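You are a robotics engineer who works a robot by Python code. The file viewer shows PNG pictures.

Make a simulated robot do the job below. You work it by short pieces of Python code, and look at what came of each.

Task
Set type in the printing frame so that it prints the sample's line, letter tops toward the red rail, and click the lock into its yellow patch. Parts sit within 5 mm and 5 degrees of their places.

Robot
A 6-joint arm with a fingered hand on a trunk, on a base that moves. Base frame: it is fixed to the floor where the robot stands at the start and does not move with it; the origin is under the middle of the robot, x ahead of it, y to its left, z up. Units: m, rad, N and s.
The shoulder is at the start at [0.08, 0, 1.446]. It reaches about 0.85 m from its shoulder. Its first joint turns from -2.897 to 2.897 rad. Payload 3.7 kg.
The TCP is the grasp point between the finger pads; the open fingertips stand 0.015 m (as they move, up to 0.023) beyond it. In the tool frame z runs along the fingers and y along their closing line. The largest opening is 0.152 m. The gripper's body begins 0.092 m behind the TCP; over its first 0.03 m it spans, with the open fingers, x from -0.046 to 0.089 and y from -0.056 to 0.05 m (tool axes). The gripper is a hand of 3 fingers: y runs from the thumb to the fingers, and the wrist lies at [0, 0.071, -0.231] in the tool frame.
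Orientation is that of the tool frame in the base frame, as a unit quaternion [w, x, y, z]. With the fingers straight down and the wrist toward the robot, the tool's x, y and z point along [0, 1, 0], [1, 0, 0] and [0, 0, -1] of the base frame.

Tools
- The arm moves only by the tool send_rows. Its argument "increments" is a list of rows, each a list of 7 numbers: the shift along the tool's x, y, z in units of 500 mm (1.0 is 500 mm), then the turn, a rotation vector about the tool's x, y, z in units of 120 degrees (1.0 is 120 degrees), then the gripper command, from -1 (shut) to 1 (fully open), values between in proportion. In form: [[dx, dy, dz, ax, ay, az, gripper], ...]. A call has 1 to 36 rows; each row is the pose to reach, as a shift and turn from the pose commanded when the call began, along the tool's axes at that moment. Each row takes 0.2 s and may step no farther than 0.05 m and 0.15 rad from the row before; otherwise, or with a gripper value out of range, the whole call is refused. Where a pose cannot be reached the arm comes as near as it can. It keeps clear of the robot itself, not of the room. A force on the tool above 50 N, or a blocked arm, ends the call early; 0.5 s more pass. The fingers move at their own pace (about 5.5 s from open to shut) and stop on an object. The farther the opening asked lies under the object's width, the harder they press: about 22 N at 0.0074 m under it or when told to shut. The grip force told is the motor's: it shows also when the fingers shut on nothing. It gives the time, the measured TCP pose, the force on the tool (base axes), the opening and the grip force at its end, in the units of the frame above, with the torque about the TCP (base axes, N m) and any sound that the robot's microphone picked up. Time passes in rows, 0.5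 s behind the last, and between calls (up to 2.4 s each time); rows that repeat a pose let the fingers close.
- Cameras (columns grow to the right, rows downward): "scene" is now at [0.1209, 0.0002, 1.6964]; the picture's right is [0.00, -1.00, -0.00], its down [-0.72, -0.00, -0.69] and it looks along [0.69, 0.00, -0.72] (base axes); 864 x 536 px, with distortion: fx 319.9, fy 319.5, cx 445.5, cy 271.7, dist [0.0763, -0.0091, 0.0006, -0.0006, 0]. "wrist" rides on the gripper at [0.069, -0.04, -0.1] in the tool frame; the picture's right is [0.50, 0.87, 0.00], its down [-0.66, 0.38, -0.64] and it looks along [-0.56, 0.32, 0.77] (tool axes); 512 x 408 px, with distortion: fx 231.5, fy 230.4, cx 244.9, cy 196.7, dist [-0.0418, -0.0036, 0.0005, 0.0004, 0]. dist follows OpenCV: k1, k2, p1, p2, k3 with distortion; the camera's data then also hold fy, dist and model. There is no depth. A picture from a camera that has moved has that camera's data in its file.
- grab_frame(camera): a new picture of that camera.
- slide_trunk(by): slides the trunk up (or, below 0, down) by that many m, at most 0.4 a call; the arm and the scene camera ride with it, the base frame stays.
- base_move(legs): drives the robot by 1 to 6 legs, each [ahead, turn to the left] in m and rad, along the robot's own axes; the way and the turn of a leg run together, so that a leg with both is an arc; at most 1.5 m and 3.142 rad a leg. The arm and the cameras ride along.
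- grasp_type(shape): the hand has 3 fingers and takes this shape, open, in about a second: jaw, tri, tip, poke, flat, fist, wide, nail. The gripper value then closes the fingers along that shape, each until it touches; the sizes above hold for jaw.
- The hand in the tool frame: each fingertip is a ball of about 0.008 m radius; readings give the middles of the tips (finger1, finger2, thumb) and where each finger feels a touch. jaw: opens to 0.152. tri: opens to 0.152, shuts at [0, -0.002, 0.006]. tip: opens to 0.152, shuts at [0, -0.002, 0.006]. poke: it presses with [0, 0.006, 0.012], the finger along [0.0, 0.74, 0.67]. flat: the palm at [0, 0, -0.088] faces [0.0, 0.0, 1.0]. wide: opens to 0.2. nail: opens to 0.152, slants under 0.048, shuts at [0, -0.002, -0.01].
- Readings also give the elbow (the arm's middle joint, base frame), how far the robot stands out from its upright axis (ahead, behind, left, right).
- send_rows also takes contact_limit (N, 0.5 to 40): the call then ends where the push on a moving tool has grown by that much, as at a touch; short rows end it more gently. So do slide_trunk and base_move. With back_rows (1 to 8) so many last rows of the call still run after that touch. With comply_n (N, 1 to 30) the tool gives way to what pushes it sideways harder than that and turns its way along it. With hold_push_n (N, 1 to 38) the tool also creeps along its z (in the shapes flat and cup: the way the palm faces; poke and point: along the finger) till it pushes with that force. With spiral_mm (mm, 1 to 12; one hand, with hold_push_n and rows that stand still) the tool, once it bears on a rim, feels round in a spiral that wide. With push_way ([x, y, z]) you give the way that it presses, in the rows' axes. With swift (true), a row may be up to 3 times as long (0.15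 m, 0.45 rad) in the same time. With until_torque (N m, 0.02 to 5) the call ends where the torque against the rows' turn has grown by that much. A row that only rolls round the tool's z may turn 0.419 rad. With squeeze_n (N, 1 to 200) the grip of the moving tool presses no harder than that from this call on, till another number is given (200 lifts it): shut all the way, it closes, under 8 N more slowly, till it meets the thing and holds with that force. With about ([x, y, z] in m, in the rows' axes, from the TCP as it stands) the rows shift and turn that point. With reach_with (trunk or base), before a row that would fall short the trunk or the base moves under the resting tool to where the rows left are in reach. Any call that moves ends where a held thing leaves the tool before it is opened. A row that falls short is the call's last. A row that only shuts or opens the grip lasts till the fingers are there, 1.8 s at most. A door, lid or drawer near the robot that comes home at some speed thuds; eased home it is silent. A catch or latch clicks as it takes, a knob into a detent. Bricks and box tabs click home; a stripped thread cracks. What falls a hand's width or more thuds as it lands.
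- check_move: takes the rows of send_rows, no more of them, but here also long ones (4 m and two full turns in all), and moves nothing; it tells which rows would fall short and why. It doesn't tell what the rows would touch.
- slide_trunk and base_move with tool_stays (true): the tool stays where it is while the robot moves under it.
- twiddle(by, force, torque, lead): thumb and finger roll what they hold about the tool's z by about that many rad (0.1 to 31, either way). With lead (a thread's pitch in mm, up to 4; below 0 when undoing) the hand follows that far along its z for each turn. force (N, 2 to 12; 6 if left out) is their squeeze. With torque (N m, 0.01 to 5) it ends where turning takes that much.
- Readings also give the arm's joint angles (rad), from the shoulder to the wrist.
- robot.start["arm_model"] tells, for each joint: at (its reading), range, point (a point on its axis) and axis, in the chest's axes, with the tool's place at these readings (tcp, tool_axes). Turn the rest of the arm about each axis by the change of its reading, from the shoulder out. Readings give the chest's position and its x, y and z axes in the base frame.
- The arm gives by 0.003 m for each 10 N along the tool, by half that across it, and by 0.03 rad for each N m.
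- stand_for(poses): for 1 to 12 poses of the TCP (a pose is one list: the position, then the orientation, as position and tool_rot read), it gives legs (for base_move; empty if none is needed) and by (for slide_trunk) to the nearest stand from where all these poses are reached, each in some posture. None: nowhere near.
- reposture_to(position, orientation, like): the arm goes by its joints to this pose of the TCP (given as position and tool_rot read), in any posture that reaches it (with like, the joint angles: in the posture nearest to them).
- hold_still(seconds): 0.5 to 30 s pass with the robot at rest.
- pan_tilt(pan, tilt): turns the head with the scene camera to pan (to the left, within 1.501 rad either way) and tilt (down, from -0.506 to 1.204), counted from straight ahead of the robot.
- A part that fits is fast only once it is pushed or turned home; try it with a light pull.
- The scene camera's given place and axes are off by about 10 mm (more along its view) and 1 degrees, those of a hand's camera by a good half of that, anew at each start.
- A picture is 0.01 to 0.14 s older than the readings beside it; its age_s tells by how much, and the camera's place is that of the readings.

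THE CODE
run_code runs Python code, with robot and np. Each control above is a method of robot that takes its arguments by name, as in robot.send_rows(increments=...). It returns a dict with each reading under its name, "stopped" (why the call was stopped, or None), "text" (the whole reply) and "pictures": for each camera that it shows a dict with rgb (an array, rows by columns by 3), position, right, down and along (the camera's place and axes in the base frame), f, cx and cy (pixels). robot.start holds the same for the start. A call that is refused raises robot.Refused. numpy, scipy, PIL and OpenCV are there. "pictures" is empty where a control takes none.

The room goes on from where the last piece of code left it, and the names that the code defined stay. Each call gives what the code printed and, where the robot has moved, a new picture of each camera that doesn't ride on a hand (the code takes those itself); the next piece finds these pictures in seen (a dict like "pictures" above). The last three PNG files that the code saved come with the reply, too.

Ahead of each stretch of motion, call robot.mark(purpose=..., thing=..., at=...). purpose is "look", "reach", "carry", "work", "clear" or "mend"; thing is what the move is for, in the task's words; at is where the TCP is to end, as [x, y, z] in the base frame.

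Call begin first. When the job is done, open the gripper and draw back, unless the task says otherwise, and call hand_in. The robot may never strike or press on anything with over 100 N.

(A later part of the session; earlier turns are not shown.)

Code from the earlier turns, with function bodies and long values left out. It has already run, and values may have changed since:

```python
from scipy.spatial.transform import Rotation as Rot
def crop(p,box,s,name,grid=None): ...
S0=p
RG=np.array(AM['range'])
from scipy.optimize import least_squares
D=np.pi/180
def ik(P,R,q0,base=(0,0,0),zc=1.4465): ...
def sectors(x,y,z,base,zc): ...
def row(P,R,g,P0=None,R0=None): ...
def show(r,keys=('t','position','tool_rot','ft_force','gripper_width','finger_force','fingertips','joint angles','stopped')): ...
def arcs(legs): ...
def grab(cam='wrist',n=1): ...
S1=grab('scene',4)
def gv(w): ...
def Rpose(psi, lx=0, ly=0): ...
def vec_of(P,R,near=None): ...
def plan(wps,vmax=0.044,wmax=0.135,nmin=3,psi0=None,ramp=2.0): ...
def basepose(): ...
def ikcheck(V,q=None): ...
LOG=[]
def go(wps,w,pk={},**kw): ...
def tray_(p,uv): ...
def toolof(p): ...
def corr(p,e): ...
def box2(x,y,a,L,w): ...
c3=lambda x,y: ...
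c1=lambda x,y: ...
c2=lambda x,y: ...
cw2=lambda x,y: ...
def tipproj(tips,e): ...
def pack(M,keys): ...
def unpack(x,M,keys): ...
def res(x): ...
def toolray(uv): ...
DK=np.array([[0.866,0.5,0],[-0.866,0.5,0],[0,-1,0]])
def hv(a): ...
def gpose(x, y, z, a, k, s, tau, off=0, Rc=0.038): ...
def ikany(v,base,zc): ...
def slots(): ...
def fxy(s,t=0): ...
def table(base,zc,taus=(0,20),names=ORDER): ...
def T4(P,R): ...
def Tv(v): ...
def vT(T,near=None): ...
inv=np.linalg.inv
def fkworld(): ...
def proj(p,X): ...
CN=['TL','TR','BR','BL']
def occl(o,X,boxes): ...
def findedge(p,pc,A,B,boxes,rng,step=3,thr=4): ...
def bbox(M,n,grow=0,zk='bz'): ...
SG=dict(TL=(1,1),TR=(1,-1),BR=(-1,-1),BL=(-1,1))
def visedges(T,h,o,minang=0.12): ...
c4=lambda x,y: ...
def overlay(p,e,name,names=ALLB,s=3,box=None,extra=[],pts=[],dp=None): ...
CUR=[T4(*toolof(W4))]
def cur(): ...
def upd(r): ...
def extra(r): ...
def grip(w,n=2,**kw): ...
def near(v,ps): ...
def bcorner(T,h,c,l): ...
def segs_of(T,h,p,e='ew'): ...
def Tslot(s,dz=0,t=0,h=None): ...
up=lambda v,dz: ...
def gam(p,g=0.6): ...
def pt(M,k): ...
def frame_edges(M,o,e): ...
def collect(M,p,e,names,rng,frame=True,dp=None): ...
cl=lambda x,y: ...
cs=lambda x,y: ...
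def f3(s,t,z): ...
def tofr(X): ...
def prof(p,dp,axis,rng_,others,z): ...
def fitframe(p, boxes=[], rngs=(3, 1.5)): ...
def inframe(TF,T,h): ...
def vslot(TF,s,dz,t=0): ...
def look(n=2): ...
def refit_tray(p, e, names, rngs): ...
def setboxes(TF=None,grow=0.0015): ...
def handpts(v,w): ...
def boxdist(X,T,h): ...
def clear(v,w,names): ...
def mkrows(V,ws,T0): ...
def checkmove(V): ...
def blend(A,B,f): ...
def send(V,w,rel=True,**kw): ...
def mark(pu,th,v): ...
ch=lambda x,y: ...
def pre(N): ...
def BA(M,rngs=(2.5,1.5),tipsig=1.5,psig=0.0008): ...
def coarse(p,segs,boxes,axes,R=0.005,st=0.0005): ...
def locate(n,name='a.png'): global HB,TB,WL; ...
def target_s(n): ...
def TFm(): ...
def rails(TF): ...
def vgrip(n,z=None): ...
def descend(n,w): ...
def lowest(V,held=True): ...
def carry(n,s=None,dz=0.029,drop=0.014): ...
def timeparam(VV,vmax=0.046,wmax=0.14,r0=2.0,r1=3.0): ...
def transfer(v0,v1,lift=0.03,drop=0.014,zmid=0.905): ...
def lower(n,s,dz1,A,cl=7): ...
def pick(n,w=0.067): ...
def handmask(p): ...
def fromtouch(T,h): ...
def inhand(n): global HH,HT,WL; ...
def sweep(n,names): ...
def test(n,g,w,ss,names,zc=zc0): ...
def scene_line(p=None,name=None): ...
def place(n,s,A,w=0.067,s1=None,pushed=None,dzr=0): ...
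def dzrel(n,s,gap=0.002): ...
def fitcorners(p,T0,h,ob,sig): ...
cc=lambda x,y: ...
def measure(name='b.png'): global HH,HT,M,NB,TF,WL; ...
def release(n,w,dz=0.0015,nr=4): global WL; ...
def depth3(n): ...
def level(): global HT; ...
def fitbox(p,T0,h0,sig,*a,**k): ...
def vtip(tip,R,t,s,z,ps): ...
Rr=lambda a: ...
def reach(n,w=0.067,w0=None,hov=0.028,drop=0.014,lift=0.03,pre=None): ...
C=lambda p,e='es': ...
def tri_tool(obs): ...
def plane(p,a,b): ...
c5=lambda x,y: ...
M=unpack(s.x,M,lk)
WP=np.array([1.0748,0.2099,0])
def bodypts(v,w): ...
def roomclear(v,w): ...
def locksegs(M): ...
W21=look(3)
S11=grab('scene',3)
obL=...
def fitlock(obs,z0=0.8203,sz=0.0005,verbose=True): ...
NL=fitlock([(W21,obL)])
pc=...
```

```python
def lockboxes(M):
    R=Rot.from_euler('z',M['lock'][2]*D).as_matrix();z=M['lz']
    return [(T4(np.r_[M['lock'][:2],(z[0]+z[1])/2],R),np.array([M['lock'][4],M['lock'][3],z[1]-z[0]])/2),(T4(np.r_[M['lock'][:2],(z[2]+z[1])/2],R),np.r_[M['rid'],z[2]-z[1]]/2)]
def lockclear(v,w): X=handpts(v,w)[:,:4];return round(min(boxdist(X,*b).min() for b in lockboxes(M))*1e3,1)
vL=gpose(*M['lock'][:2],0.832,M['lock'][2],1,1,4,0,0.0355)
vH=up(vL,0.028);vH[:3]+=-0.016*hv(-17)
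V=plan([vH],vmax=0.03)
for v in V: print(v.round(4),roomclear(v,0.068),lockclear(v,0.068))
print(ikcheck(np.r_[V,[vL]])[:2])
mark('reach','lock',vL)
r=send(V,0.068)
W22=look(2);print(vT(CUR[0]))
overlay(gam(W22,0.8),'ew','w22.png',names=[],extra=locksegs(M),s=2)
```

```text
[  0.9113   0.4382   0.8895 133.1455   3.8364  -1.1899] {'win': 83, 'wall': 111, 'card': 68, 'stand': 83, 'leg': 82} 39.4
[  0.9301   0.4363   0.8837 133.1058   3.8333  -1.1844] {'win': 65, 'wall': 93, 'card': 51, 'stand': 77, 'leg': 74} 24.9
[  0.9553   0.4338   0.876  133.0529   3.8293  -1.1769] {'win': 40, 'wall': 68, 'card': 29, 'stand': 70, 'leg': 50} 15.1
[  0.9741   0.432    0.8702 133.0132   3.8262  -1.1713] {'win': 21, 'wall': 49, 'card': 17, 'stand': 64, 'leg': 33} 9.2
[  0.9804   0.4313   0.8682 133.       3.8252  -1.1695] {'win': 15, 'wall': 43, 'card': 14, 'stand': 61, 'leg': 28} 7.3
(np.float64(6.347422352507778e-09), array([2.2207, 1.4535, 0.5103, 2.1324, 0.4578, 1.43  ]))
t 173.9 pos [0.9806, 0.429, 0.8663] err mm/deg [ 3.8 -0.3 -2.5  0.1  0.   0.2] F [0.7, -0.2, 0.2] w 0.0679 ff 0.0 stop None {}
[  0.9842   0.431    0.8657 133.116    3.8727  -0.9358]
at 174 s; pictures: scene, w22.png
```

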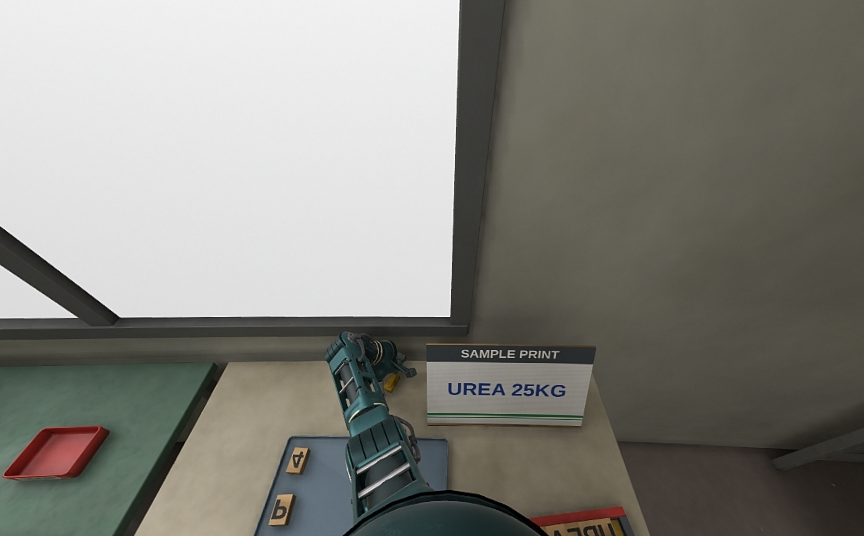

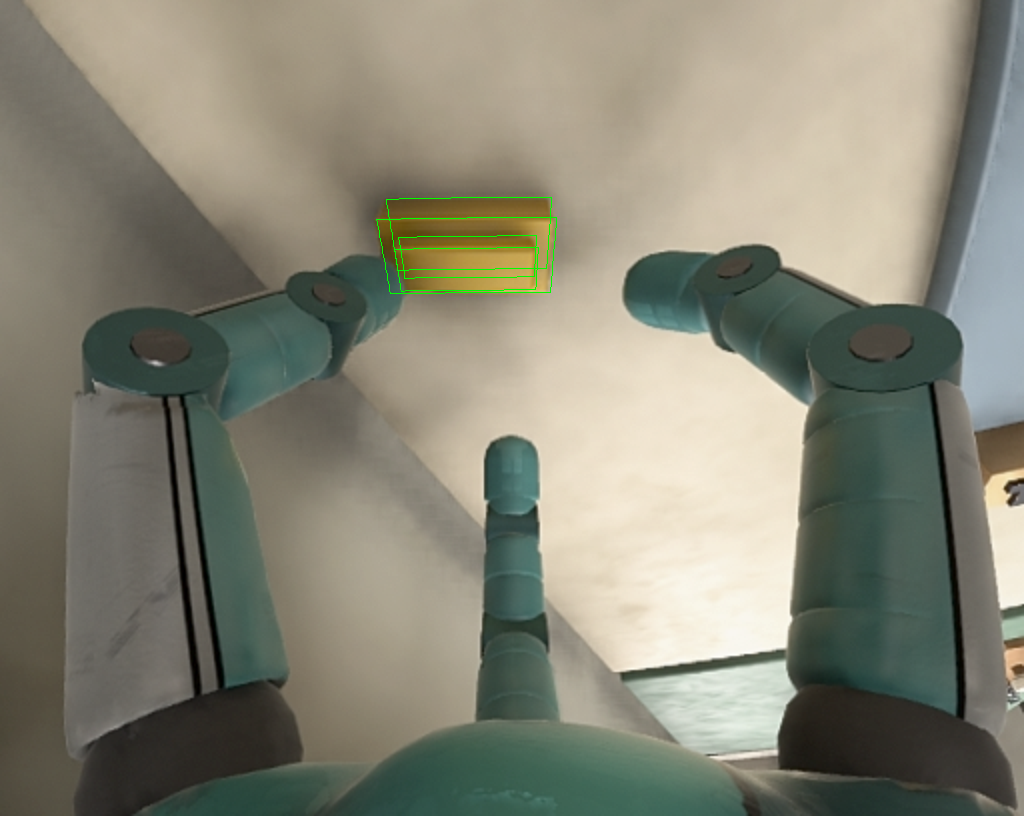

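```python
crop(gam(W22,0.7),(170,85,300,165),8,'c1.png',grid=10)
overlay(gam(W22,0.7),'ew','c2.png',names=[],extra=locksegs(M),s=8,box=(170,85,300,165))
print(LOG[-1])
crop(gam(seen['scene'],0.7),(310,315,450,415),8,'c3.png',grid=10)
```

```text
t: 173.9
position: [0.9806, 0.429, 0.8663]
tool_rot: [0.019, -0.368, 0.929, 0.028]
ft_force: [0.7, -0.2, 0.2]
torque: [0.03, -0.03, -0.02]
gripper_width: 0.0679
finger_force: 0.0
shape: jaw
fingertips: [[0.0358, 0.0212, 0.0054], [-0.0373, 0.021, 0.0062], [0.0002, -0.0421, 0.006]]
joint angles: [-0.524, 0.497, 0.0, 0.901, -0.672, -1.307, -1.532]
elbow: [0.7281, 0.32, 1.1791]
joints allow a turn about the tool's z of: [0.524, -1.047]
trunk travel left (down, up): [-0.822, 0.018]
robot x, y, heading: [0.4873, 0.2003, 0.096]
stands out: [0.57, 0.268, 0.304, 0.304]
chest position: [0.4898, 0.1994, 1.4615]
chest axes: [[0.9953, 0.0963, -0.0001], [-0.0963, 0.9953, 0.0], [0.0001, 0.0001, 1.0]]
head pan, tilt: [0.005, 0.806]
at 174 s; pictures: c1.png, c2.png, c3.png
```

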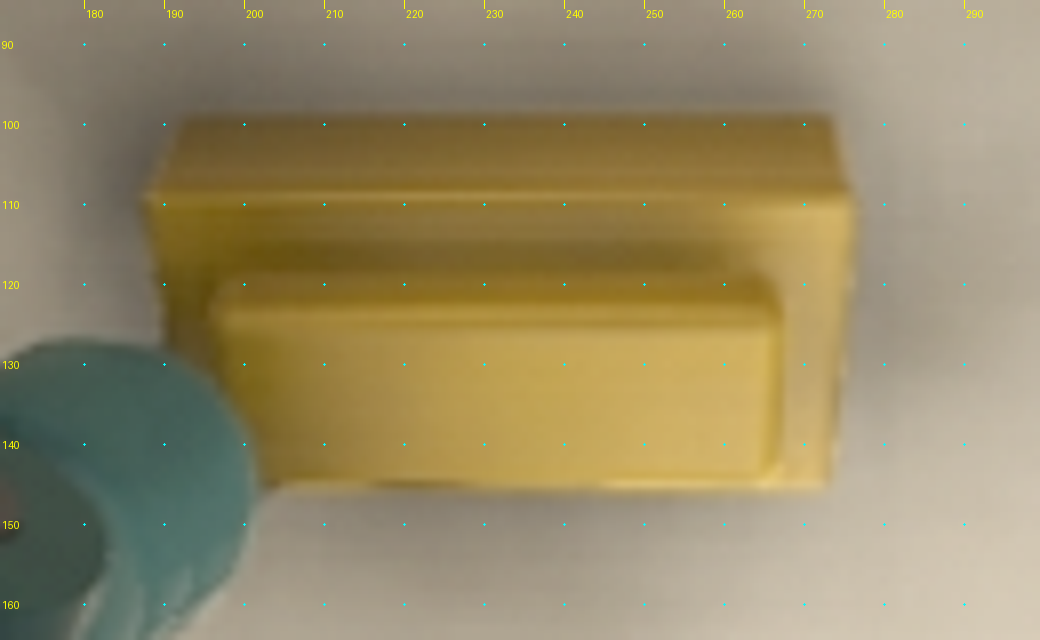

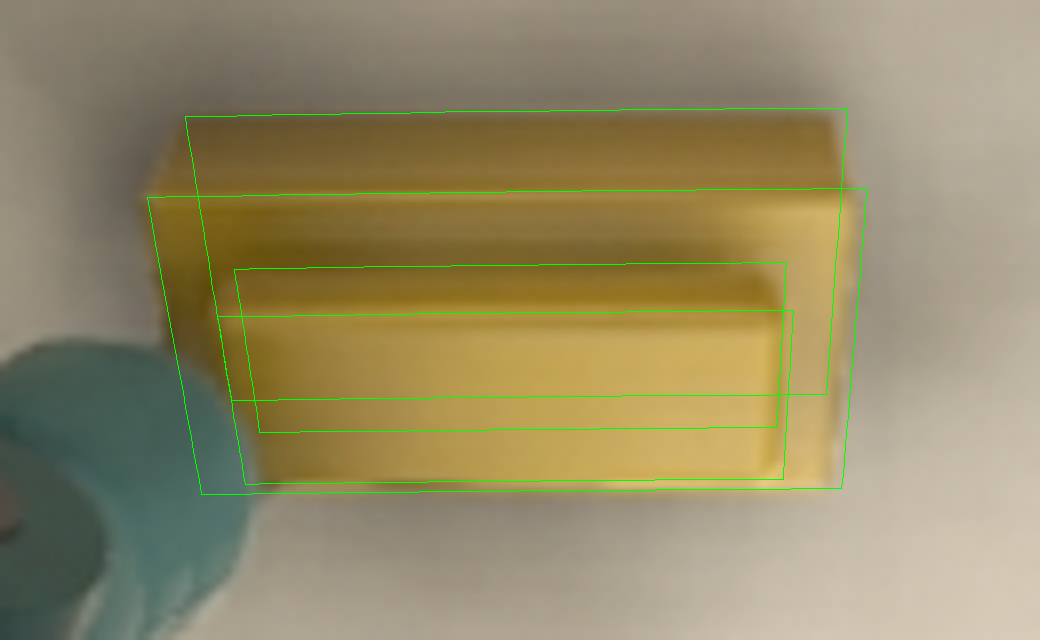

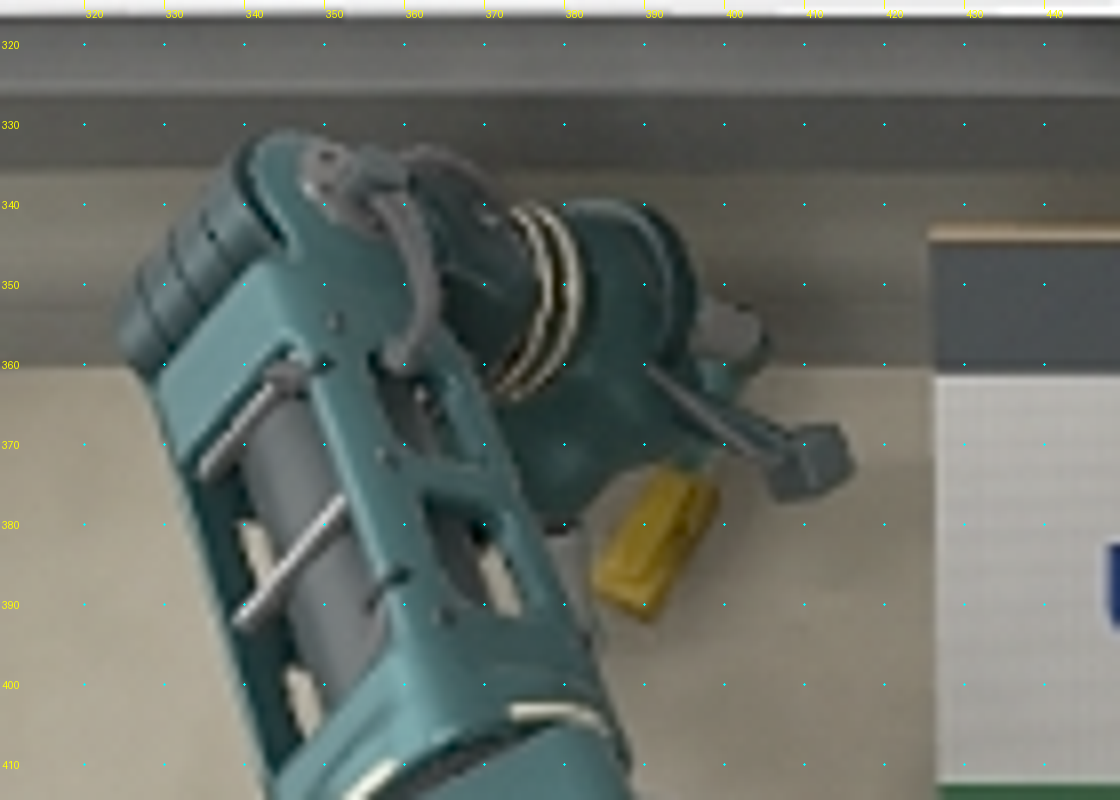

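```python
ob2={('lock','TR',0):(192.2,99.0),('lock','BR',0):(273.4,98.8),('lock','TR',1):(187.0,109.0),('lock','BR',1):(276.6,108.9),('lock','BL',1):(273.5,146),('rid','TR',2):(195.6,124),('rid','BR',2):(267.5,123.8)}
NL=fitlock([(W22,ob2)],sz=0.002)
vL=gpose(*NL['lock'][:2],NL['lz'][0]+0.0117,NL['lock'][2],1,1,4,0,0.0355)
vL[:3]-=0.002*hv(-17)
v1=up(vL,0.016);v1[:3]-=0.001*hv(-17)
V=plan([v1,vL],vmax=0.006)
for v in V: print(v.round(4),roomclear(v,0.068),lockclear(v,0.068))
```

```text
[  0.9916   0.4104 -17.5319   0.0235   0.0492   0.8193   0.0151   0.0072   0.0391   0.0129] res [-0.2 -0.   0.7 -0.1  0.2  0.2 -0.2 -0.  -0.4 -0.1 -0.1  0.  -0.   0. ]
[  0.9853   0.4307   0.865  133.0422   3.8661  -0.9664] {'win': 10, 'wall': 38, 'card': 12, 'stand': 58, 'leg': 23} 5.3
[  0.9884   0.4296   0.8629 132.8269   3.8466  -1.0559] {'win': 7, 'wall': 35, 'card': 11, 'stand': 55, 'leg': 21} 5.3
[  0.992    0.4284   0.8594 132.5775   3.8241  -1.1595] {'win': 4, 'wall': 32, 'card': 10, 'stand': 52, 'leg': 18} 6.3
[  0.9939   0.4277   0.8548 132.4681   3.8142  -1.2049] {'win': 3, 'wall': 30, 'card': 9, 'stand': 47, 'leg': 16} 5.2
[  0.9945   0.4275   0.8496 132.4681   3.8142  -1.2049] {'win': 2, 'wall': 30, 'card': 9, 'stand': 43, 'leg': 16} 2.8
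[  0.9947   0.4275   0.8444 132.4681   3.8142  -1.2049] {'win': 2, 'wall': 29, 'card': 9, 'stand': 38, 'leg': 16} 2.3
[  0.9948   0.4274   0.8406 132.4681   3.8142  -1.2049] {'win': 2, 'wall': 29, 'card': 9, 'stand': 35, 'leg': 16} 2.4
[  0.9948   0.4274   0.8393 132.4681   3.8142  -1.2049] {'win': 2, 'wall': 29, 'card': 9, 'stand': 34, 'leg': 16} 2.4
at 174 s; pictures: none, as the robot has not moved
```

```python
vL=gpose(*NL['lock'][:2],NL['lz'][0]+0.0122,NL['lock'][2],1,1,4,0,0.0355)
vL[:3]-=0.0007*hv(-17)
v1=up(vL,0.016);v1[:3]-=0.0005*hv(-17)
V=plan([v1,vL],vmax=0.006)
mark('reach','lock',vL)
r=send(V,0.068,contact_limit=3)
W23=look(2);print(vT(CUR[0]));print(r['text'])
overlay(gam(W23,0.7),'ew','c2.png',names=[],extra=locksegs(NL),s=6,box=(160,90,350,240))
```

```text
t 176.0 pos [0.9941, 0.4268, 0.8398] err mm/deg [-0.7  2.3 -0.1 -0.2  0.   0.2] F [0.0, 0.0, 0.2] w 0.0679 ff 0.0 stop None {}
[  0.9954   0.4293   0.8397 132.2723   3.8408  -1.0402]
t: 176.0
position: [0.9941, 0.4268, 0.8398]
tool_rot: [0.021, -0.36, 0.932, 0.028]
ft_force: [0.0, 0.0, 0.2]
torque: [-0.01, 0.0, -0.01]
gripper_width: 0.0679
finger_force: 0.0
shape: jaw
fingertips: [[0.0358, 0.0212, 0.0054], [-0.0373, 0.021, 0.0062], [0.0002, -0.0421, 0.006]]
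joint angles: [-0.504, 0.606, 0.0, 0.593, -0.719, -1.154, -1.398]
elbow: [0.75, 0.3361, 1.1992]
joints allow a turn about the tool's z of: [0.175, -1.047]
trunk travel left (down, up): [-0.822, 0.018]
robot x, y, heading: [0.4873, 0.2003, 0.096]
stands out: [0.58, 0.268, 0.304, 0.304]
chest position: [0.4896, 0.1994, 1.4615]
chest axes: [[0.9953, 0.0963, 0.0], [-0.0963, 0.9953, 0.0], [0.0, 0.0, 1.0]]
head pan, tilt: [0.005, 0.806]
at 176 s; pictures: scene, c2.png
```

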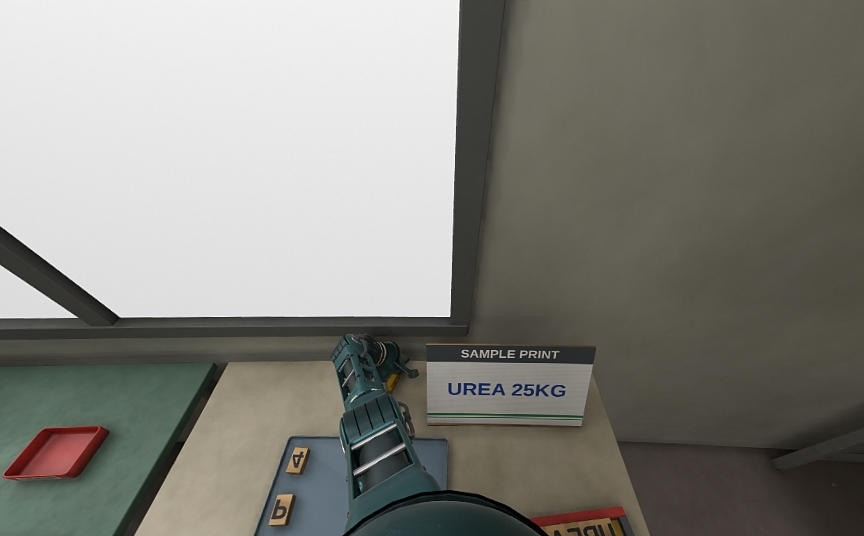

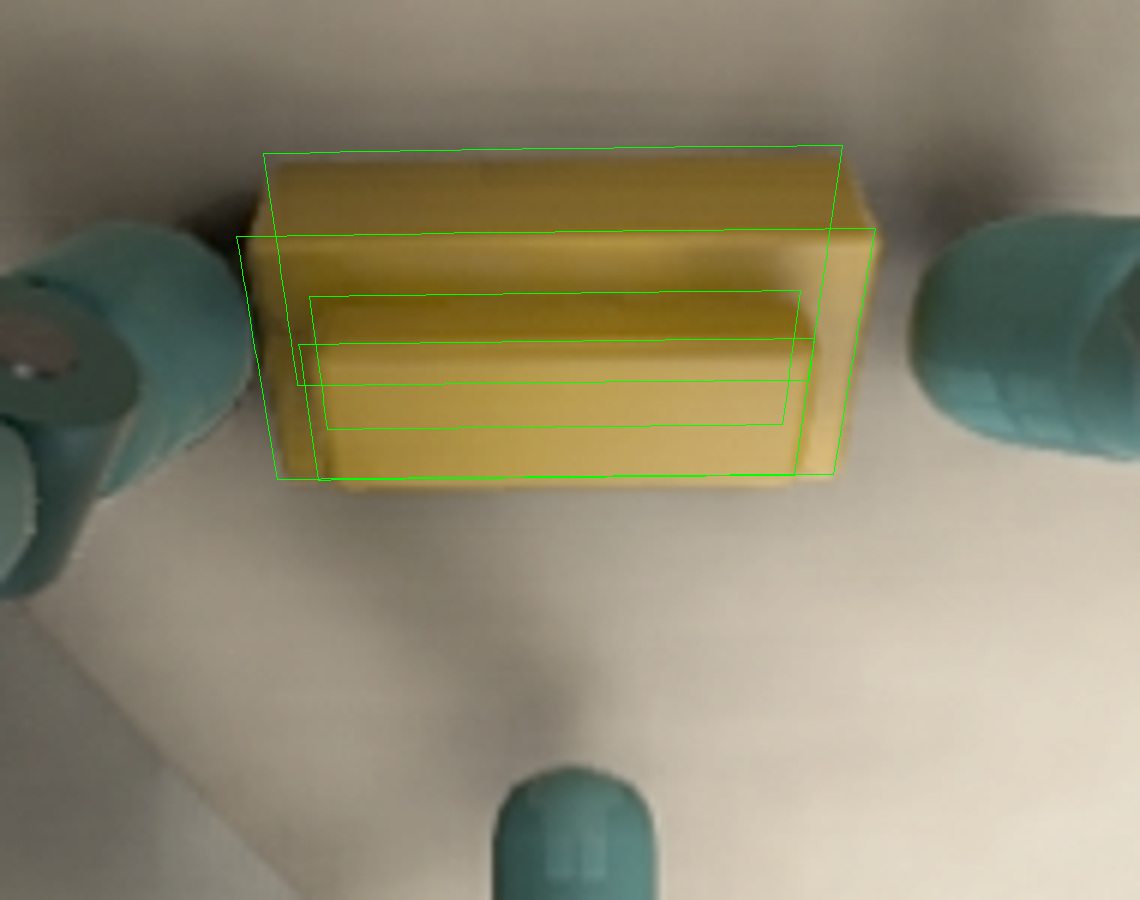

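```python
def px(x,y,box=(160,90),s=6): return (box[0]+x/s-.5,box[1]+y/s-.5)
ob3={('lock','TR',0):px(274,161),('lock','BR',0):px(848,155),('lock','TR',1):px(246,242),('lock','BR',1):px(883,237),('lock','BL',1):px(840,480),('lock','TL',1):px(285,483)}
NL=fitlock([(W23,ob3)],sz=0.002)
TLk,hLk=lockboxes(NL)[0]
for k in (0,2): print('ball in lock frame at closure',((inv(TLk)@CUR[0]@np.r_[DK[k]*0.0355+[0,0,0.007],1])[:3]*1e3).round(1))
r=grip(0,n=1,squeeze_n=10)
W24=look(2)
overlay(gam(W24,0.7),'ew','c2.png',names=[],extra=locksegs(NL),s=6,box=(160,90,350,240))
```

```text
[  0.9911   0.4113 -17.7641   0.0235   0.0493   0.8194   0.0149   0.0075   0.0394   0.0122] res [-0.2 -0.1  0.3 -0.1  0.2  0.1 -0.1  0.  -0.2 -0.1 -0.   0.1]
ball in lock frame at closure [-32.2   1.3   4.7]
ball in lock frame at closure [29.3  1.3  4.6]
t 178.9 F [-0.2, 0.3, 0.5] w 0.043 ff 9.8 stop None
  tips [[0.0296, 0.017, 0.0056], [-0.0002, 0.0, 0.0021], [-0.0005, -0.0357, 0.0065]] {'mean force': [0.05, 0.07, -0.08], 'touch': [[0.0268, 0.0126, 0.0053], [0.0059, -0.0028, 0.0022], [0.0032, -0.0307, 0.0067]]}
at 179 s; pictures: scene, c2.png
```

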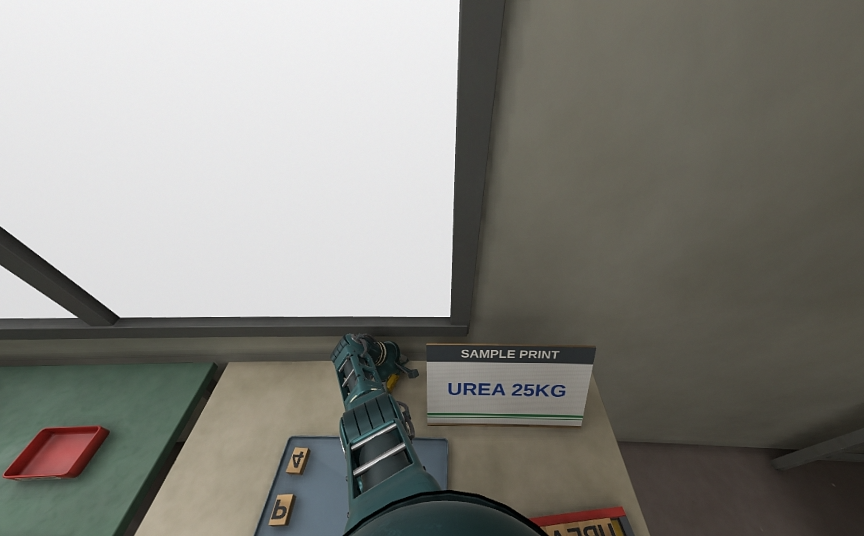

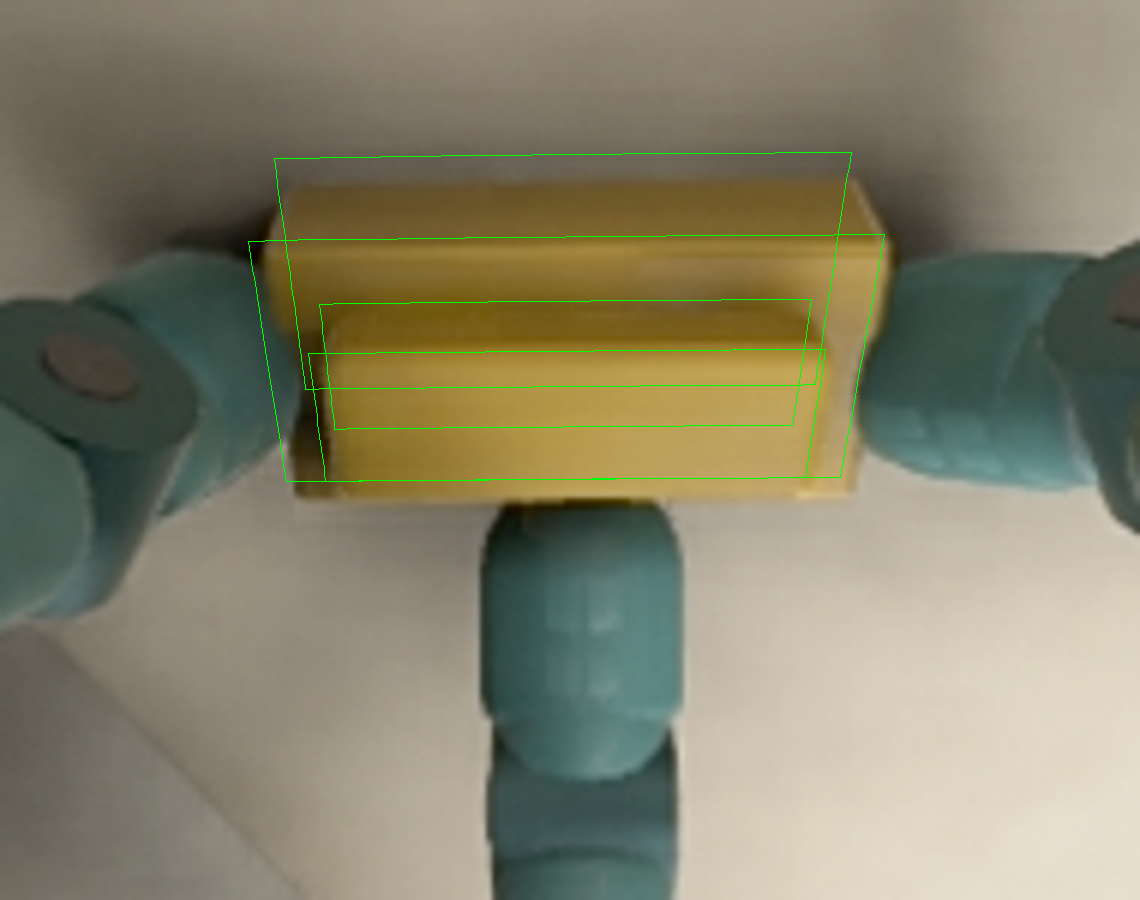

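```python
print(SG)
T0,h0=lockboxes(NL)[0]
pc=corr(W24,M['ew'])
print({(c,l):proj(pc,[bcorner(T0,h0,c,l)])[0].round(1).tolist() for c in CN for l in (0,1)})
crop(gam(W24,0.6),(195,110,320,185),9,'c1.png',grid=10)
print(RG)
```

```text
{'TL': (1, 1), 'TR': (1, -1), 'BR': (-1, -1), 'BL': (-1, 1)}
{('TL', 0): [210.5, 154.4], ('TL', 1): [207.2, 169.8], ('TR', 0): [205.2, 116.0], ('TR', 1): [200.9, 129.7], ('BR', 0): [301.4, 114.9], ('BR', 1): [306.9, 128.6], ('BL', 0): [295.4, 153.7], ('BL', 1): [299.6, 169.1]}
[[-2.8623  2.8623]
 [-1.1519  2.1642]
 [ 0.      0.    ]
 [ 0.0349  2.5656]
 [-2.8623  2.8623]
 [-2.0071  0.9599]
 [-3.002   3.002 ]]
at 179 s; pictures: c1.png
```

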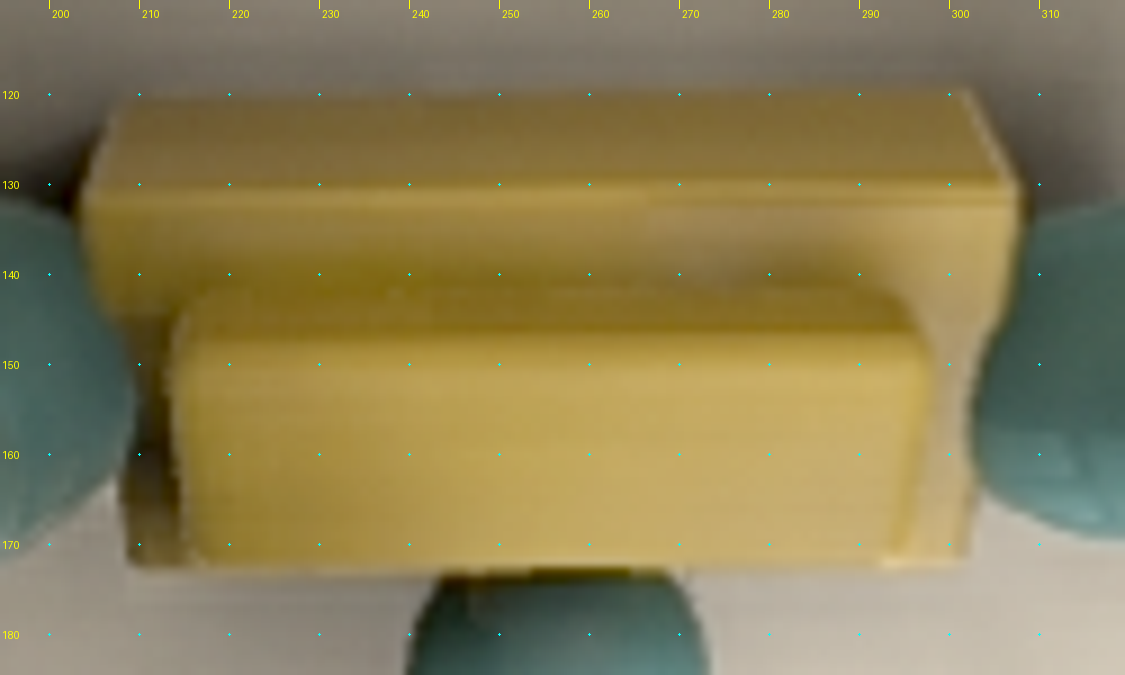

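```python
LH=np.array([0.0493,0.0235,0.015])/2; RH=np.array([0.0394,0.0124,0.0075])/2
def lpt(k):
    o,c,l=k
    if o=='lock': return LH*[SG[c][0],SG[c][1],2*l-1]
    return np.r_[RH[:2]*SG[c],LH[2]+(l-1)*2*RH[2]]
def lsegs(T): 
    f=lambda k:T[:3,:3]@lpt(k)+T[:3,3]
    return [(f((o,CN[i],l)),f((o,CN[i-1],l))) for o,l in (('lock',0),('lock',1),('rid',1),('rid',2)) for i in range(4)]
def fitL(p,T0,ob,sig=[.003,.003,.003,.2,.03,.05]):
    pc=corr(p,M['ew']);mk=lambda x:T0@T4(x[:3],Rot.from_rotvec(x[3:6]).as_matrix());X=np.array([np.r_[lpt(k),1] for k in ob])
    s=least_squares(lambda x:np.r_[(proj(pc,(X@mk(x).T)[:,:3])-np.array(list(ob.values()))).ravel()/0.4,x/np.array(sig)],np.zeros(6),x_scale=sig)
    cov=np.sqrt(np.diag(np.linalg.inv(s.jac.T@s.jac)))
    print('  corners',(s.x[:3]*1e3).round(1),(s.x[3:]/D).round(1),'sd',(cov[:3]*1e3).round(1),(cov[3:]/D).round(1),(s.fun[:-6]*0.4).round(1));return mk(s.x)
ob4={('lock','TR',0):(208,120.3),('lock','BR',0):(302.5,119.2),('lock','TR',1):(203,131.5),('lock','BR',1):(308.6,130.4),('lock','BL',1):(302,172.8),('lock','TL',1):(208.6,172.9),('rid','TR',2):(212.6,148.2),('rid','BR',2):(298.6,147.6)}
TH=fitL(W24,T0,ob4)
overlay(gam(W24,0.6),'ew','c2.png',names=[],extra=lsegs(TH),s=9,box=(195,110,320,185))
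HT=inv(CUR[0])@TH;HH=LH.copy()
for t,c in zip(r['fingertips'],r['touch']): print('tip in lock',((inv(HT)@np.r_[t,1])[:3]*1e3).round(1),'touch',((inv(HT)@np.r_[c,1])[:3]*1e3).round(1))
print([round(bcorner(TH,LH,c,0)[2],4) for c in CN])
```

```text
corners [-1.   1.7  0.7] [6.2 0.9 0.4] sd [0.1 0.2 0.3] [0.5 0.4 0.3] [ 0.  -0.1  0.1  0.   0.1 -0.5 -0.4 -0.4 -0.1  0.1  0.1  0.3 -0.   0.3  0.2  0.3]
tip in lock [-29.9   0.9   5. ] touch [-24.7   1.2   5.4]
tip in lock [-0.3 18.2  8.2] touch [-0.9 11.5  8.4]
tip in lock [30.7  0.3  4.9] touch [24.6 -0.4  4.7]
[np.float64(0.821), np.float64(0.8184), np.float64(0.8192), np.float64(0.8217)]
at 179 s; pictures: c2.png
```

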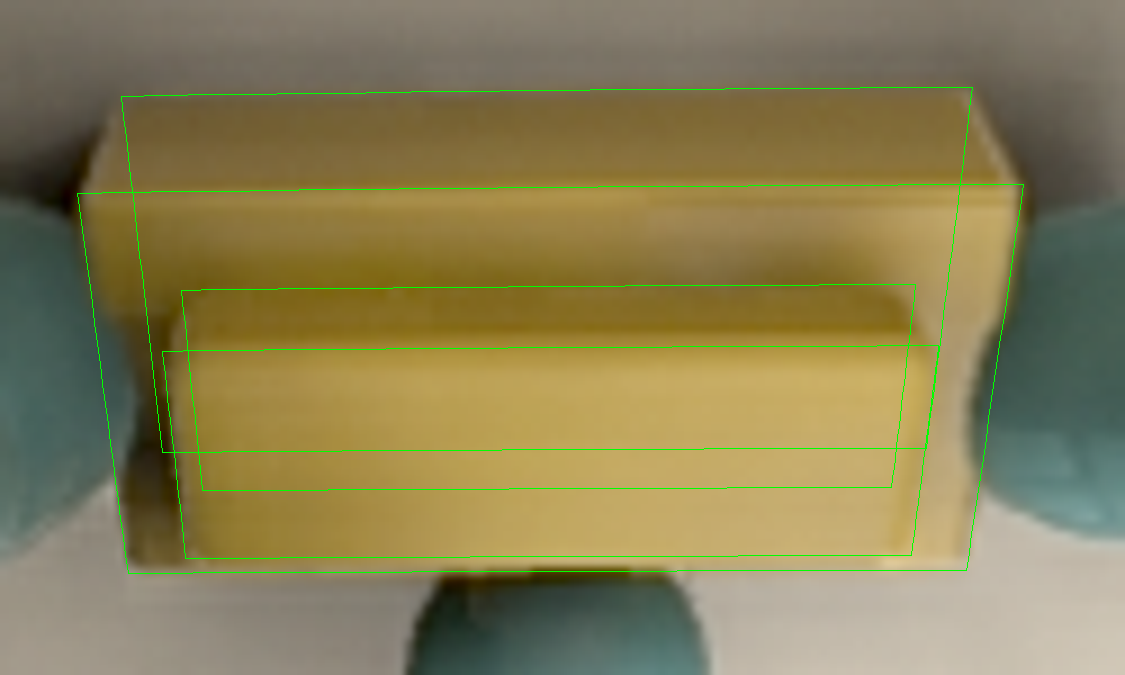

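```python
TF=TFm()
def vlock(TF,s,dz,t=0): return vT(TF@T4([t,s,LH[2]+dz],Rot.from_euler('z',np.pi).as_matrix())@inv(HT),-16)
vP=vlock(TF,-0.1440,0.010);print(vP)
mark('carry','lock',vP)
v0=vT(CUR[0]);v1=up(v0,0.008);v1[:3]-=0.001*hv(0);v2=up(v0,0.024);v2[:3]-=0.02*hv(0)
r=send(plan([v1,v2],vmax=0.012),0)
extra(r)
W25=look(2)
overlay(gam(W25,0.6),'ew','c2.png',names=[],extra=lsegs(CUR[0]@HT),s=9,box=(195,110,320,185))
```

```text
[  0.7424  -0.1554   0.8588 -16.3398   2.0272   1.2154]
t 180.4 pos [0.9745, 0.427, 0.8641] err mm/deg [-0.7 -1.1  0.4 -0.1  0.   0. ] F [-0.1, 0.6, -0.9] w 0.0412 ff 10.1 stop None {'touch': [[0.0272, 0.012, 0.0067], [0.0055, -0.0032, 0.0024], [0.0025, -0.0307, 0.0059]]}
  tips [[0.0296, 0.017, 0.0056], [0.0001, 0.0001, 0.0023], [-0.0005, -0.0357, 0.0065]] {'touch': [[0.0272, 0.012, 0.0067], [0.0055, -0.0032, 0.0024], [0.0025, -0.0307, 0.0059]]}
at 180 s; pictures: scene, c2.png
```

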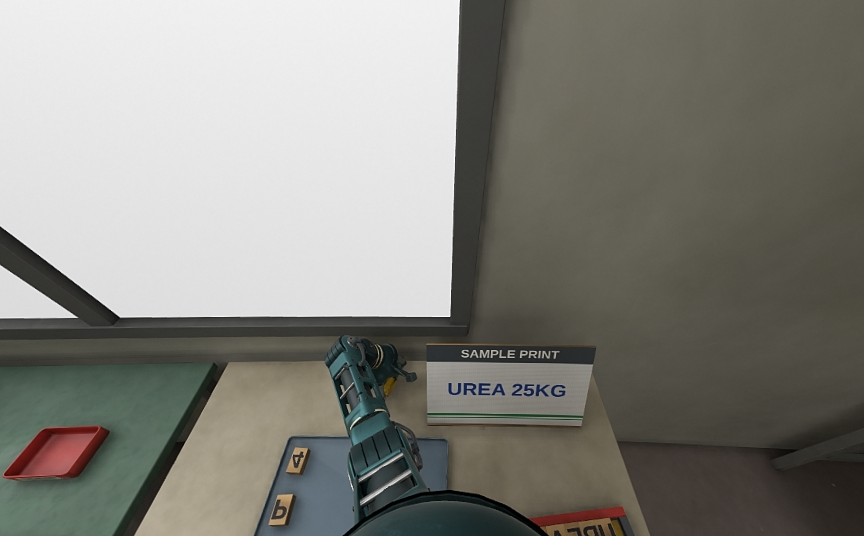

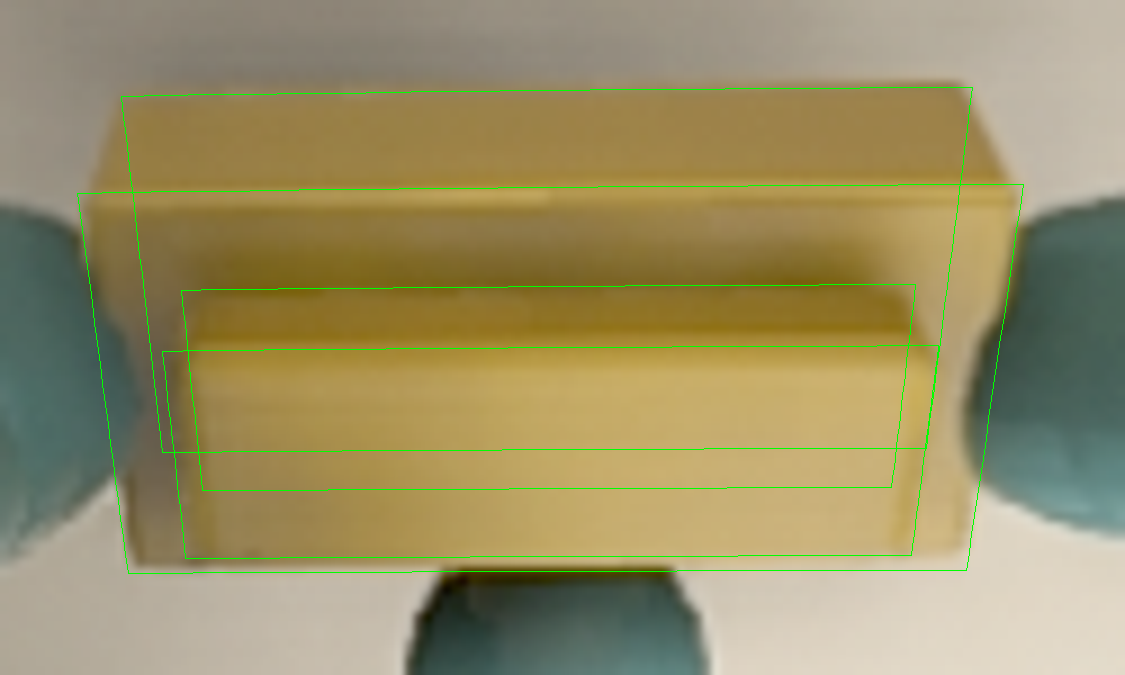

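```python
def p9(x,y): return px(x,y,(195,110),9)
ob5={('lock','TR',0):p9(124,95),('lock','BR',0):p9(962,80),('lock','TR',1):p9(82,200),('lock','BR',1):p9(1020,186),('lock','BL',1):p9(964,560),('lock','TL',1):p9(132,567),('rid','TR',2):p9(172,352),('rid','BR',2):p9(936,344)}
TH=fitL(W25,CUR[0]@HT,ob5);HT=inv(CUR[0])@TH
for t,c in zip(r['fingertips'],r['touch']): print('tip in lock',((inv(HT)@np.r_[t,1])[:3]*1e3).round(1),'touch',((inv(HT)@np.r_[c,1])[:3]*1e3).round(1))
b,zc=basepose();az=lambda v:np.arctan2(v[1]-b[1]-0.08*np.sin(b[2]),v[0]-b[0]-0.08*np.cos(b[2]))/D
v0=vT(CUR[0]);vHo=vlock(TF,-0.1480,0.028)
print(v0,vHo,ikany(vHo,b,zc))
from scipy.interpolate import PchipInterpolator,CubicSpline
def route(pts,v0,v1,psis):
    P=np.array([v0[:3]]+pts+[v1[:3]]);u=np.r_[0,np.cumsum(np.linalg.norm(np.diff(P,axis=0),axis=1))];fs=np.linspace(0,u[-1],61)
    X=PchipInterpolator(u,P)(fs);ps=PchipInterpolator(u,[v0[3]]+psis+[v1[3]])(fs)
    def mid(i,lam):
        m=np.r_[X[i],ps[i],v0[4:]+(v1[4:]-v0[4:])*i/60];m[2]+=0.03*np.sin(lam*D);m[4:]+=lam*np.cross(hv(az(m)),[0,0,1])[:2];return m
    need=[];lam=0
    for i in range(61):
        for lam in range(max(0,lam-12),65,2):
            q,er=ikany(mid(i,lam),b,zc)
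            if er<1e-3 and q[5]>RG[5,0]+0.03 and q[3]>0.3: break
        need.append(lam)
    print(need);env=np.array(need,float)
    for _ in range(3000): env[1:-1]=np.maximum(env[1:-1],(env[:-2]+env[2:])/2)
    return np.array([mid(i,l) for i,l in enumerate(env)])
VV=route([[0.93,0.425,0.885],[0.85,0.39,0.895],[0.80,0.29,0.895],[0.80,0.12,0.897],[0.785,-0.05,0.897],[0.752,-0.145,0.892]],v0,vHo,[128,112,88,48,8,-13])
V=timeparam(VV,vmax=0.04,wmax=0.12)
er,m,qs=ikcheck(V);print(len(V),er,m.round(2),np.abs(np.diff(qs,axis=0)).max().round(2))
for v,l,q in zip(V,lowest(V),qs): print(v.round(3),roomclear(v,0.055),l.round(3),q.round(2))
```

```text
corners [ 0.   0.3 -1.4] [-1.3 -0.8 -0. ] sd [0.1 0.2 0.3] [0.5 0.5 0.3] [-0.2 -0.   0.4  0.2  0.2 -0.4 -0.2 -0.3 -0.3 -0.   0.2  0.2 -0.1  0.3  0.   0.1]
tip in lock [-29.9   0.4   6.9] touch [-24.3  -0.    5.8]
tip in lock [-0.4 17.4  9.9] touch [-0.2 11.1  9.9]
tip in lock [30.8 -0.2  5.9] touch [25.  -0.3  6.5]
[  0.9749   0.4283   0.8642 132.1268   3.8612  -1.0441] [  0.7431  -0.1587   0.8786 -16.3206   0.9813   0.109 ] (array([ 1.1114,  0.5454,  0.    ,  0.8537, -0.4693, -1.9322, -0.7829]), np.float64(1.4008175615713407e-10))
[0, 0, 0, 0, 0, 0, 0, 0, 0, 0, 0, 0, 0, 0, 0, 0, 2, 4, 6, 6, 8, 8, 8, 8, 8, 8, 10, 10, 10, 10, 10, 10, 10, 10, 10, 10, 10, 10, 12, 12, 12, 12, 12, 12, 14, 14, 14, 14, 14, 16, 16, 16, 16, 16, 16, 14, 14, 14, 12, 8, 0]
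27 1.1529817922370241e-07 [1.75 0.92 0.57 2.2  0.03 1.47] 0.2
[  0.967   0.428   0.869 131.595   3.976  -1.301] {'win': 29, 'wall': 57, 'card': 18, 'stand': 61, 'leg': 40} 0.847 [-0.54  0.43  0.    1.03 -0.67 -1.38 -1.53]
[  0.941   0.426   0.882 129.231   4.357  -2.081] {'win': 57, 'wall': 85, 'card': 43, 'stand': 64, 'leg': 59} 0.86 [-0.58  0.34  0.    1.22 -0.66 -1.5  -1.52]
[  0.904   0.419   0.891 124.055   4.934  -3.104] {'win': 96, 'wall': 124, 'card': 52, 'stand': 61, 'leg': 69} 0.868 [-0.63  0.23  0.    1.42 -0.66 -1.64 -1.46]
[  0.871   0.404   0.896 117.481   5.455  -3.987] {'win': 133, 'wall': 161, 'card': 53, 'stand': 55, 'leg': 92} 0.872 [-0.66  0.14  0.    1.56 -0.66 -1.76 -1.37]
[  0.846   0.387   0.898 110.839   5.908  -4.87 ] {'win': 155, 'wall': 183, 'card': 66, 'stand': 62, 'leg': 116} 0.874 [-0.66  0.06  0.    1.67 -0.65 -1.85 -1.28]
[  0.826   0.362   0.898 104.189   6.204  -5.834] {'win': 174, 'wall': 202, 'card': 78, 'stand': 77, 'leg': 126} 0.874 [-0.65 -0.02  0.    1.77 -0.63 -1.91 -1.2 ]
[ 0.81   0.333  0.899 97.528  6.234 -6.887] {'win': 190, 'wall': 218, 'card': 89, 'stand': 91, 'leg': 139} 0.874 [-0.6  -0.1   0.    1.86 -0.62 -1.94 -1.13]
[ 0.801  0.302  0.899 90.865  5.932 -8.037] {'win': 200, 'wall': 228, 'card': 82, 'stand': 81, 'leg': 135} 0.874 [-0.52 -0.16  0.    1.92 -0.6  -1.96 -1.09]
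[ 0.8    0.274  0.9   84.191  5.228 -9.076] {'win': 202, 'wall': 230, 'card': 78, 'stand': 75, 'leg': 131} 0.874 [-0.43 -0.2   0.    1.95 -0.6  -1.96 -1.07]
[  0.8     0.246   0.9    77.523   4.25  -10.056] {'win': 205, 'wall': 232, 'card': 80, 'stand': 77, 'leg': 133} 0.875 [-0.32 -0.22  0.    1.97 -0.6  -1.96 -1.06]
[  0.8     0.217   0.901  70.857   3.006 -10.834] {'win': 207, 'wall': 235, 'card': 83, 'stand': 80, 'leg': 136} 0.875 [-0.2  -0.23  0.    1.99 -0.6  -1.95 -1.05]
[  0.8     0.189   0.902  64.194   1.577 -11.378] {'win': 211, 'wall': 239, 'card': 86, 'stand': 83, 'leg': 140} 0.876 [-0.08 -0.23  0.    1.99 -0.6  -1.95 -1.06]
[  0.8     0.161   0.903  57.535   0.039 -11.754] {'win': 216, 'wall': 243, 'card': 89, 'stand': 87, 'leg': 144} 0.877 [ 0.04 -0.23  0.    1.99 -0.61 -1.94 -1.06]
[  0.8     0.132   0.903  50.874  -1.548 -11.956] {'win': 213, 'wall': 241, 'card': 93, 'stand': 92, 'leg': 148} 0.877 [ 0.16 -0.21  0.    1.97 -0.61 -1.94 -1.06]
[  0.8     0.104   0.904  44.208  -3.13  -12.009] {'win': 211, 'wall': 239, 'card': 98, 'stand': 97, 'leg': 154} 0.878 [ 0.27 -0.18  0.    1.95 -0.61 -1.94 -1.06]
[  0.799   0.076   0.904  37.534  -4.677 -11.927] {'win': 212, 'wall': 237, 'card': 103, 'stand': 103, 'leg': 160} 0.878 [ 0.38 -0.15  0.    1.92 -0.61 -1.94 -1.05]
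[  0.797   0.048   0.904  30.852  -6.175 -11.727] {'win': 218, 'wall': 237, 'card': 110, 'stand': 111, 'leg': 160} 0.878 [ 0.48 -0.11  0.    1.89 -0.61 -1.94 -1.03]
[  0.794   0.019   0.905  24.162  -7.624 -11.439] {'win': 228, 'wall': 238, 'card': 118, 'stand': 120, 'leg': 161} 0.878 [ 0.58 -0.07  0.    1.85 -0.6  -1.95 -1.01]
[  0.791  -0.009   0.905  17.465  -9.023 -11.081] {'win': 241, 'wall': 240, 'card': 127, 'stand': 130, 'leg': 163} 0.878 [ 0.67 -0.02  0.    1.8  -0.59 -1.95 -0.98]
[  0.787  -0.038   0.905  10.762 -10.381 -10.671] {'win': 259, 'wall': 244, 'card': 135, 'stand': 141, 'leg': 167} 0.878 [ 0.76  0.03  0.    1.74 -0.58 -1.96 -0.95]
[  0.781  -0.068   0.905   4.028 -11.267  -9.831] {'win': 282, 'wall': 249, 'card': 140, 'stand': 146, 'leg': 171} 0.878 [ 0.84  0.09  0.    1.66 -0.56 -1.96 -0.91]
[  0.772  -0.099   0.904  -2.708 -12.059  -8.848] {'win': 310, 'wall': 258, 'card': 148, 'stand': 153, 'leg': 180} 0.877 [ 0.93  0.16  0.    1.58 -0.54 -1.96 -0.86]
[  0.76   -0.128   0.901  -9.223 -11.309  -7.04 ] {'win': 343, 'wall': 268, 'card': 158, 'stand': 161, 'leg': 188} 0.874 [ 1.01  0.24  0.    1.45 -0.52 -1.97 -0.83]
[  0.75   -0.148   0.895 -13.693  -7.566  -4.33 ] {'win': 374, 'wall': 272, 'card': 166, 'stand': 167, 'leg': 190} 0.87 [ 1.07  0.35  0.    1.27 -0.5  -1.98 -0.81]
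[  0.746  -0.155   0.886 -15.341  -2.9    -1.851] {'win': 393, 'wall': 270, 'card': 166, 'stand': 168, 'leg': 187} 0.864 [ 1.1   0.45  0.    1.07 -0.48 -1.97 -0.8 ]
[  0.744  -0.158   0.88  -16.076   0.011  -0.381] {'win': 403, 'wall': 268, 'card': 166, 'stand': 168, 'leg': 185} 0.86 [ 1.11  0.52  0.    0.91 -0.47 -1.94 -0.79]
[  0.743  -0.159   0.879 -16.321   0.981   0.109] {'win': 407, 'wall': 267, 'card': 166, 'stand': 168, 'leg': 185} 0.859 [ 1.11  0.55  0.    0.85 -0.47 -1.93 -0.78]
at 180 s; pictures: none, as the robot has not moved
```

```python
import cv2
Wa=look(4)
r=upd(robot.hold_still(seconds=1.0));print(r['t'],r['ft_force'],r['finger_force'],r['gripper_width']);extra(r)
Wb=look(4)
def shift(a,b,box=(212,115,298,168)):
    A,B=[cv2.cvtColor(p['rgb'],cv2.COLOR_RGB2GRAY).astype(np.float32) for p in (a,b)]
    m=np.zeros(A.shape,np.uint8);m[box[1]:box[3],box[0]:box[2]]=1
    cc,Wm=cv2.findTransformECC(A,B,np.eye(2,3,dtype=np.float32),cv2.MOTION_TRANSLATION,(3,100,1e-6),m,3);return cc,Wm[:,2]
print(shift(W25,Wa),shift(Wa,Wb))
overlay(gam(Wb,0.6),'ew','c2.png',names=[],extra=lsegs(CUR[0]@HT),s=9,box=(195,110,320,185))
```

```text
181.4 [0.3, 0.5, 0.0] 9.9 0.0412
  tips [[0.0296, 0.017, 0.0056], [0.0001, 0.0001, 0.0023], [-0.0005, -0.0357, 0.0065]] {'mean force': [0.32, 0.13, -0.48], 'touch': [[0.027, 0.0122, 0.0063], [0.0061, -0.0023, 0.0027], [0.0029, -0.0314, 0.006]]}
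(0.9999185801291491, array([-0.0023, -0.0053], dtype=float32)) (0.994272058511504, array([-0.4398, -0.129 ], dtype=float32))
at 181 s; pictures: scene, c2.png
```

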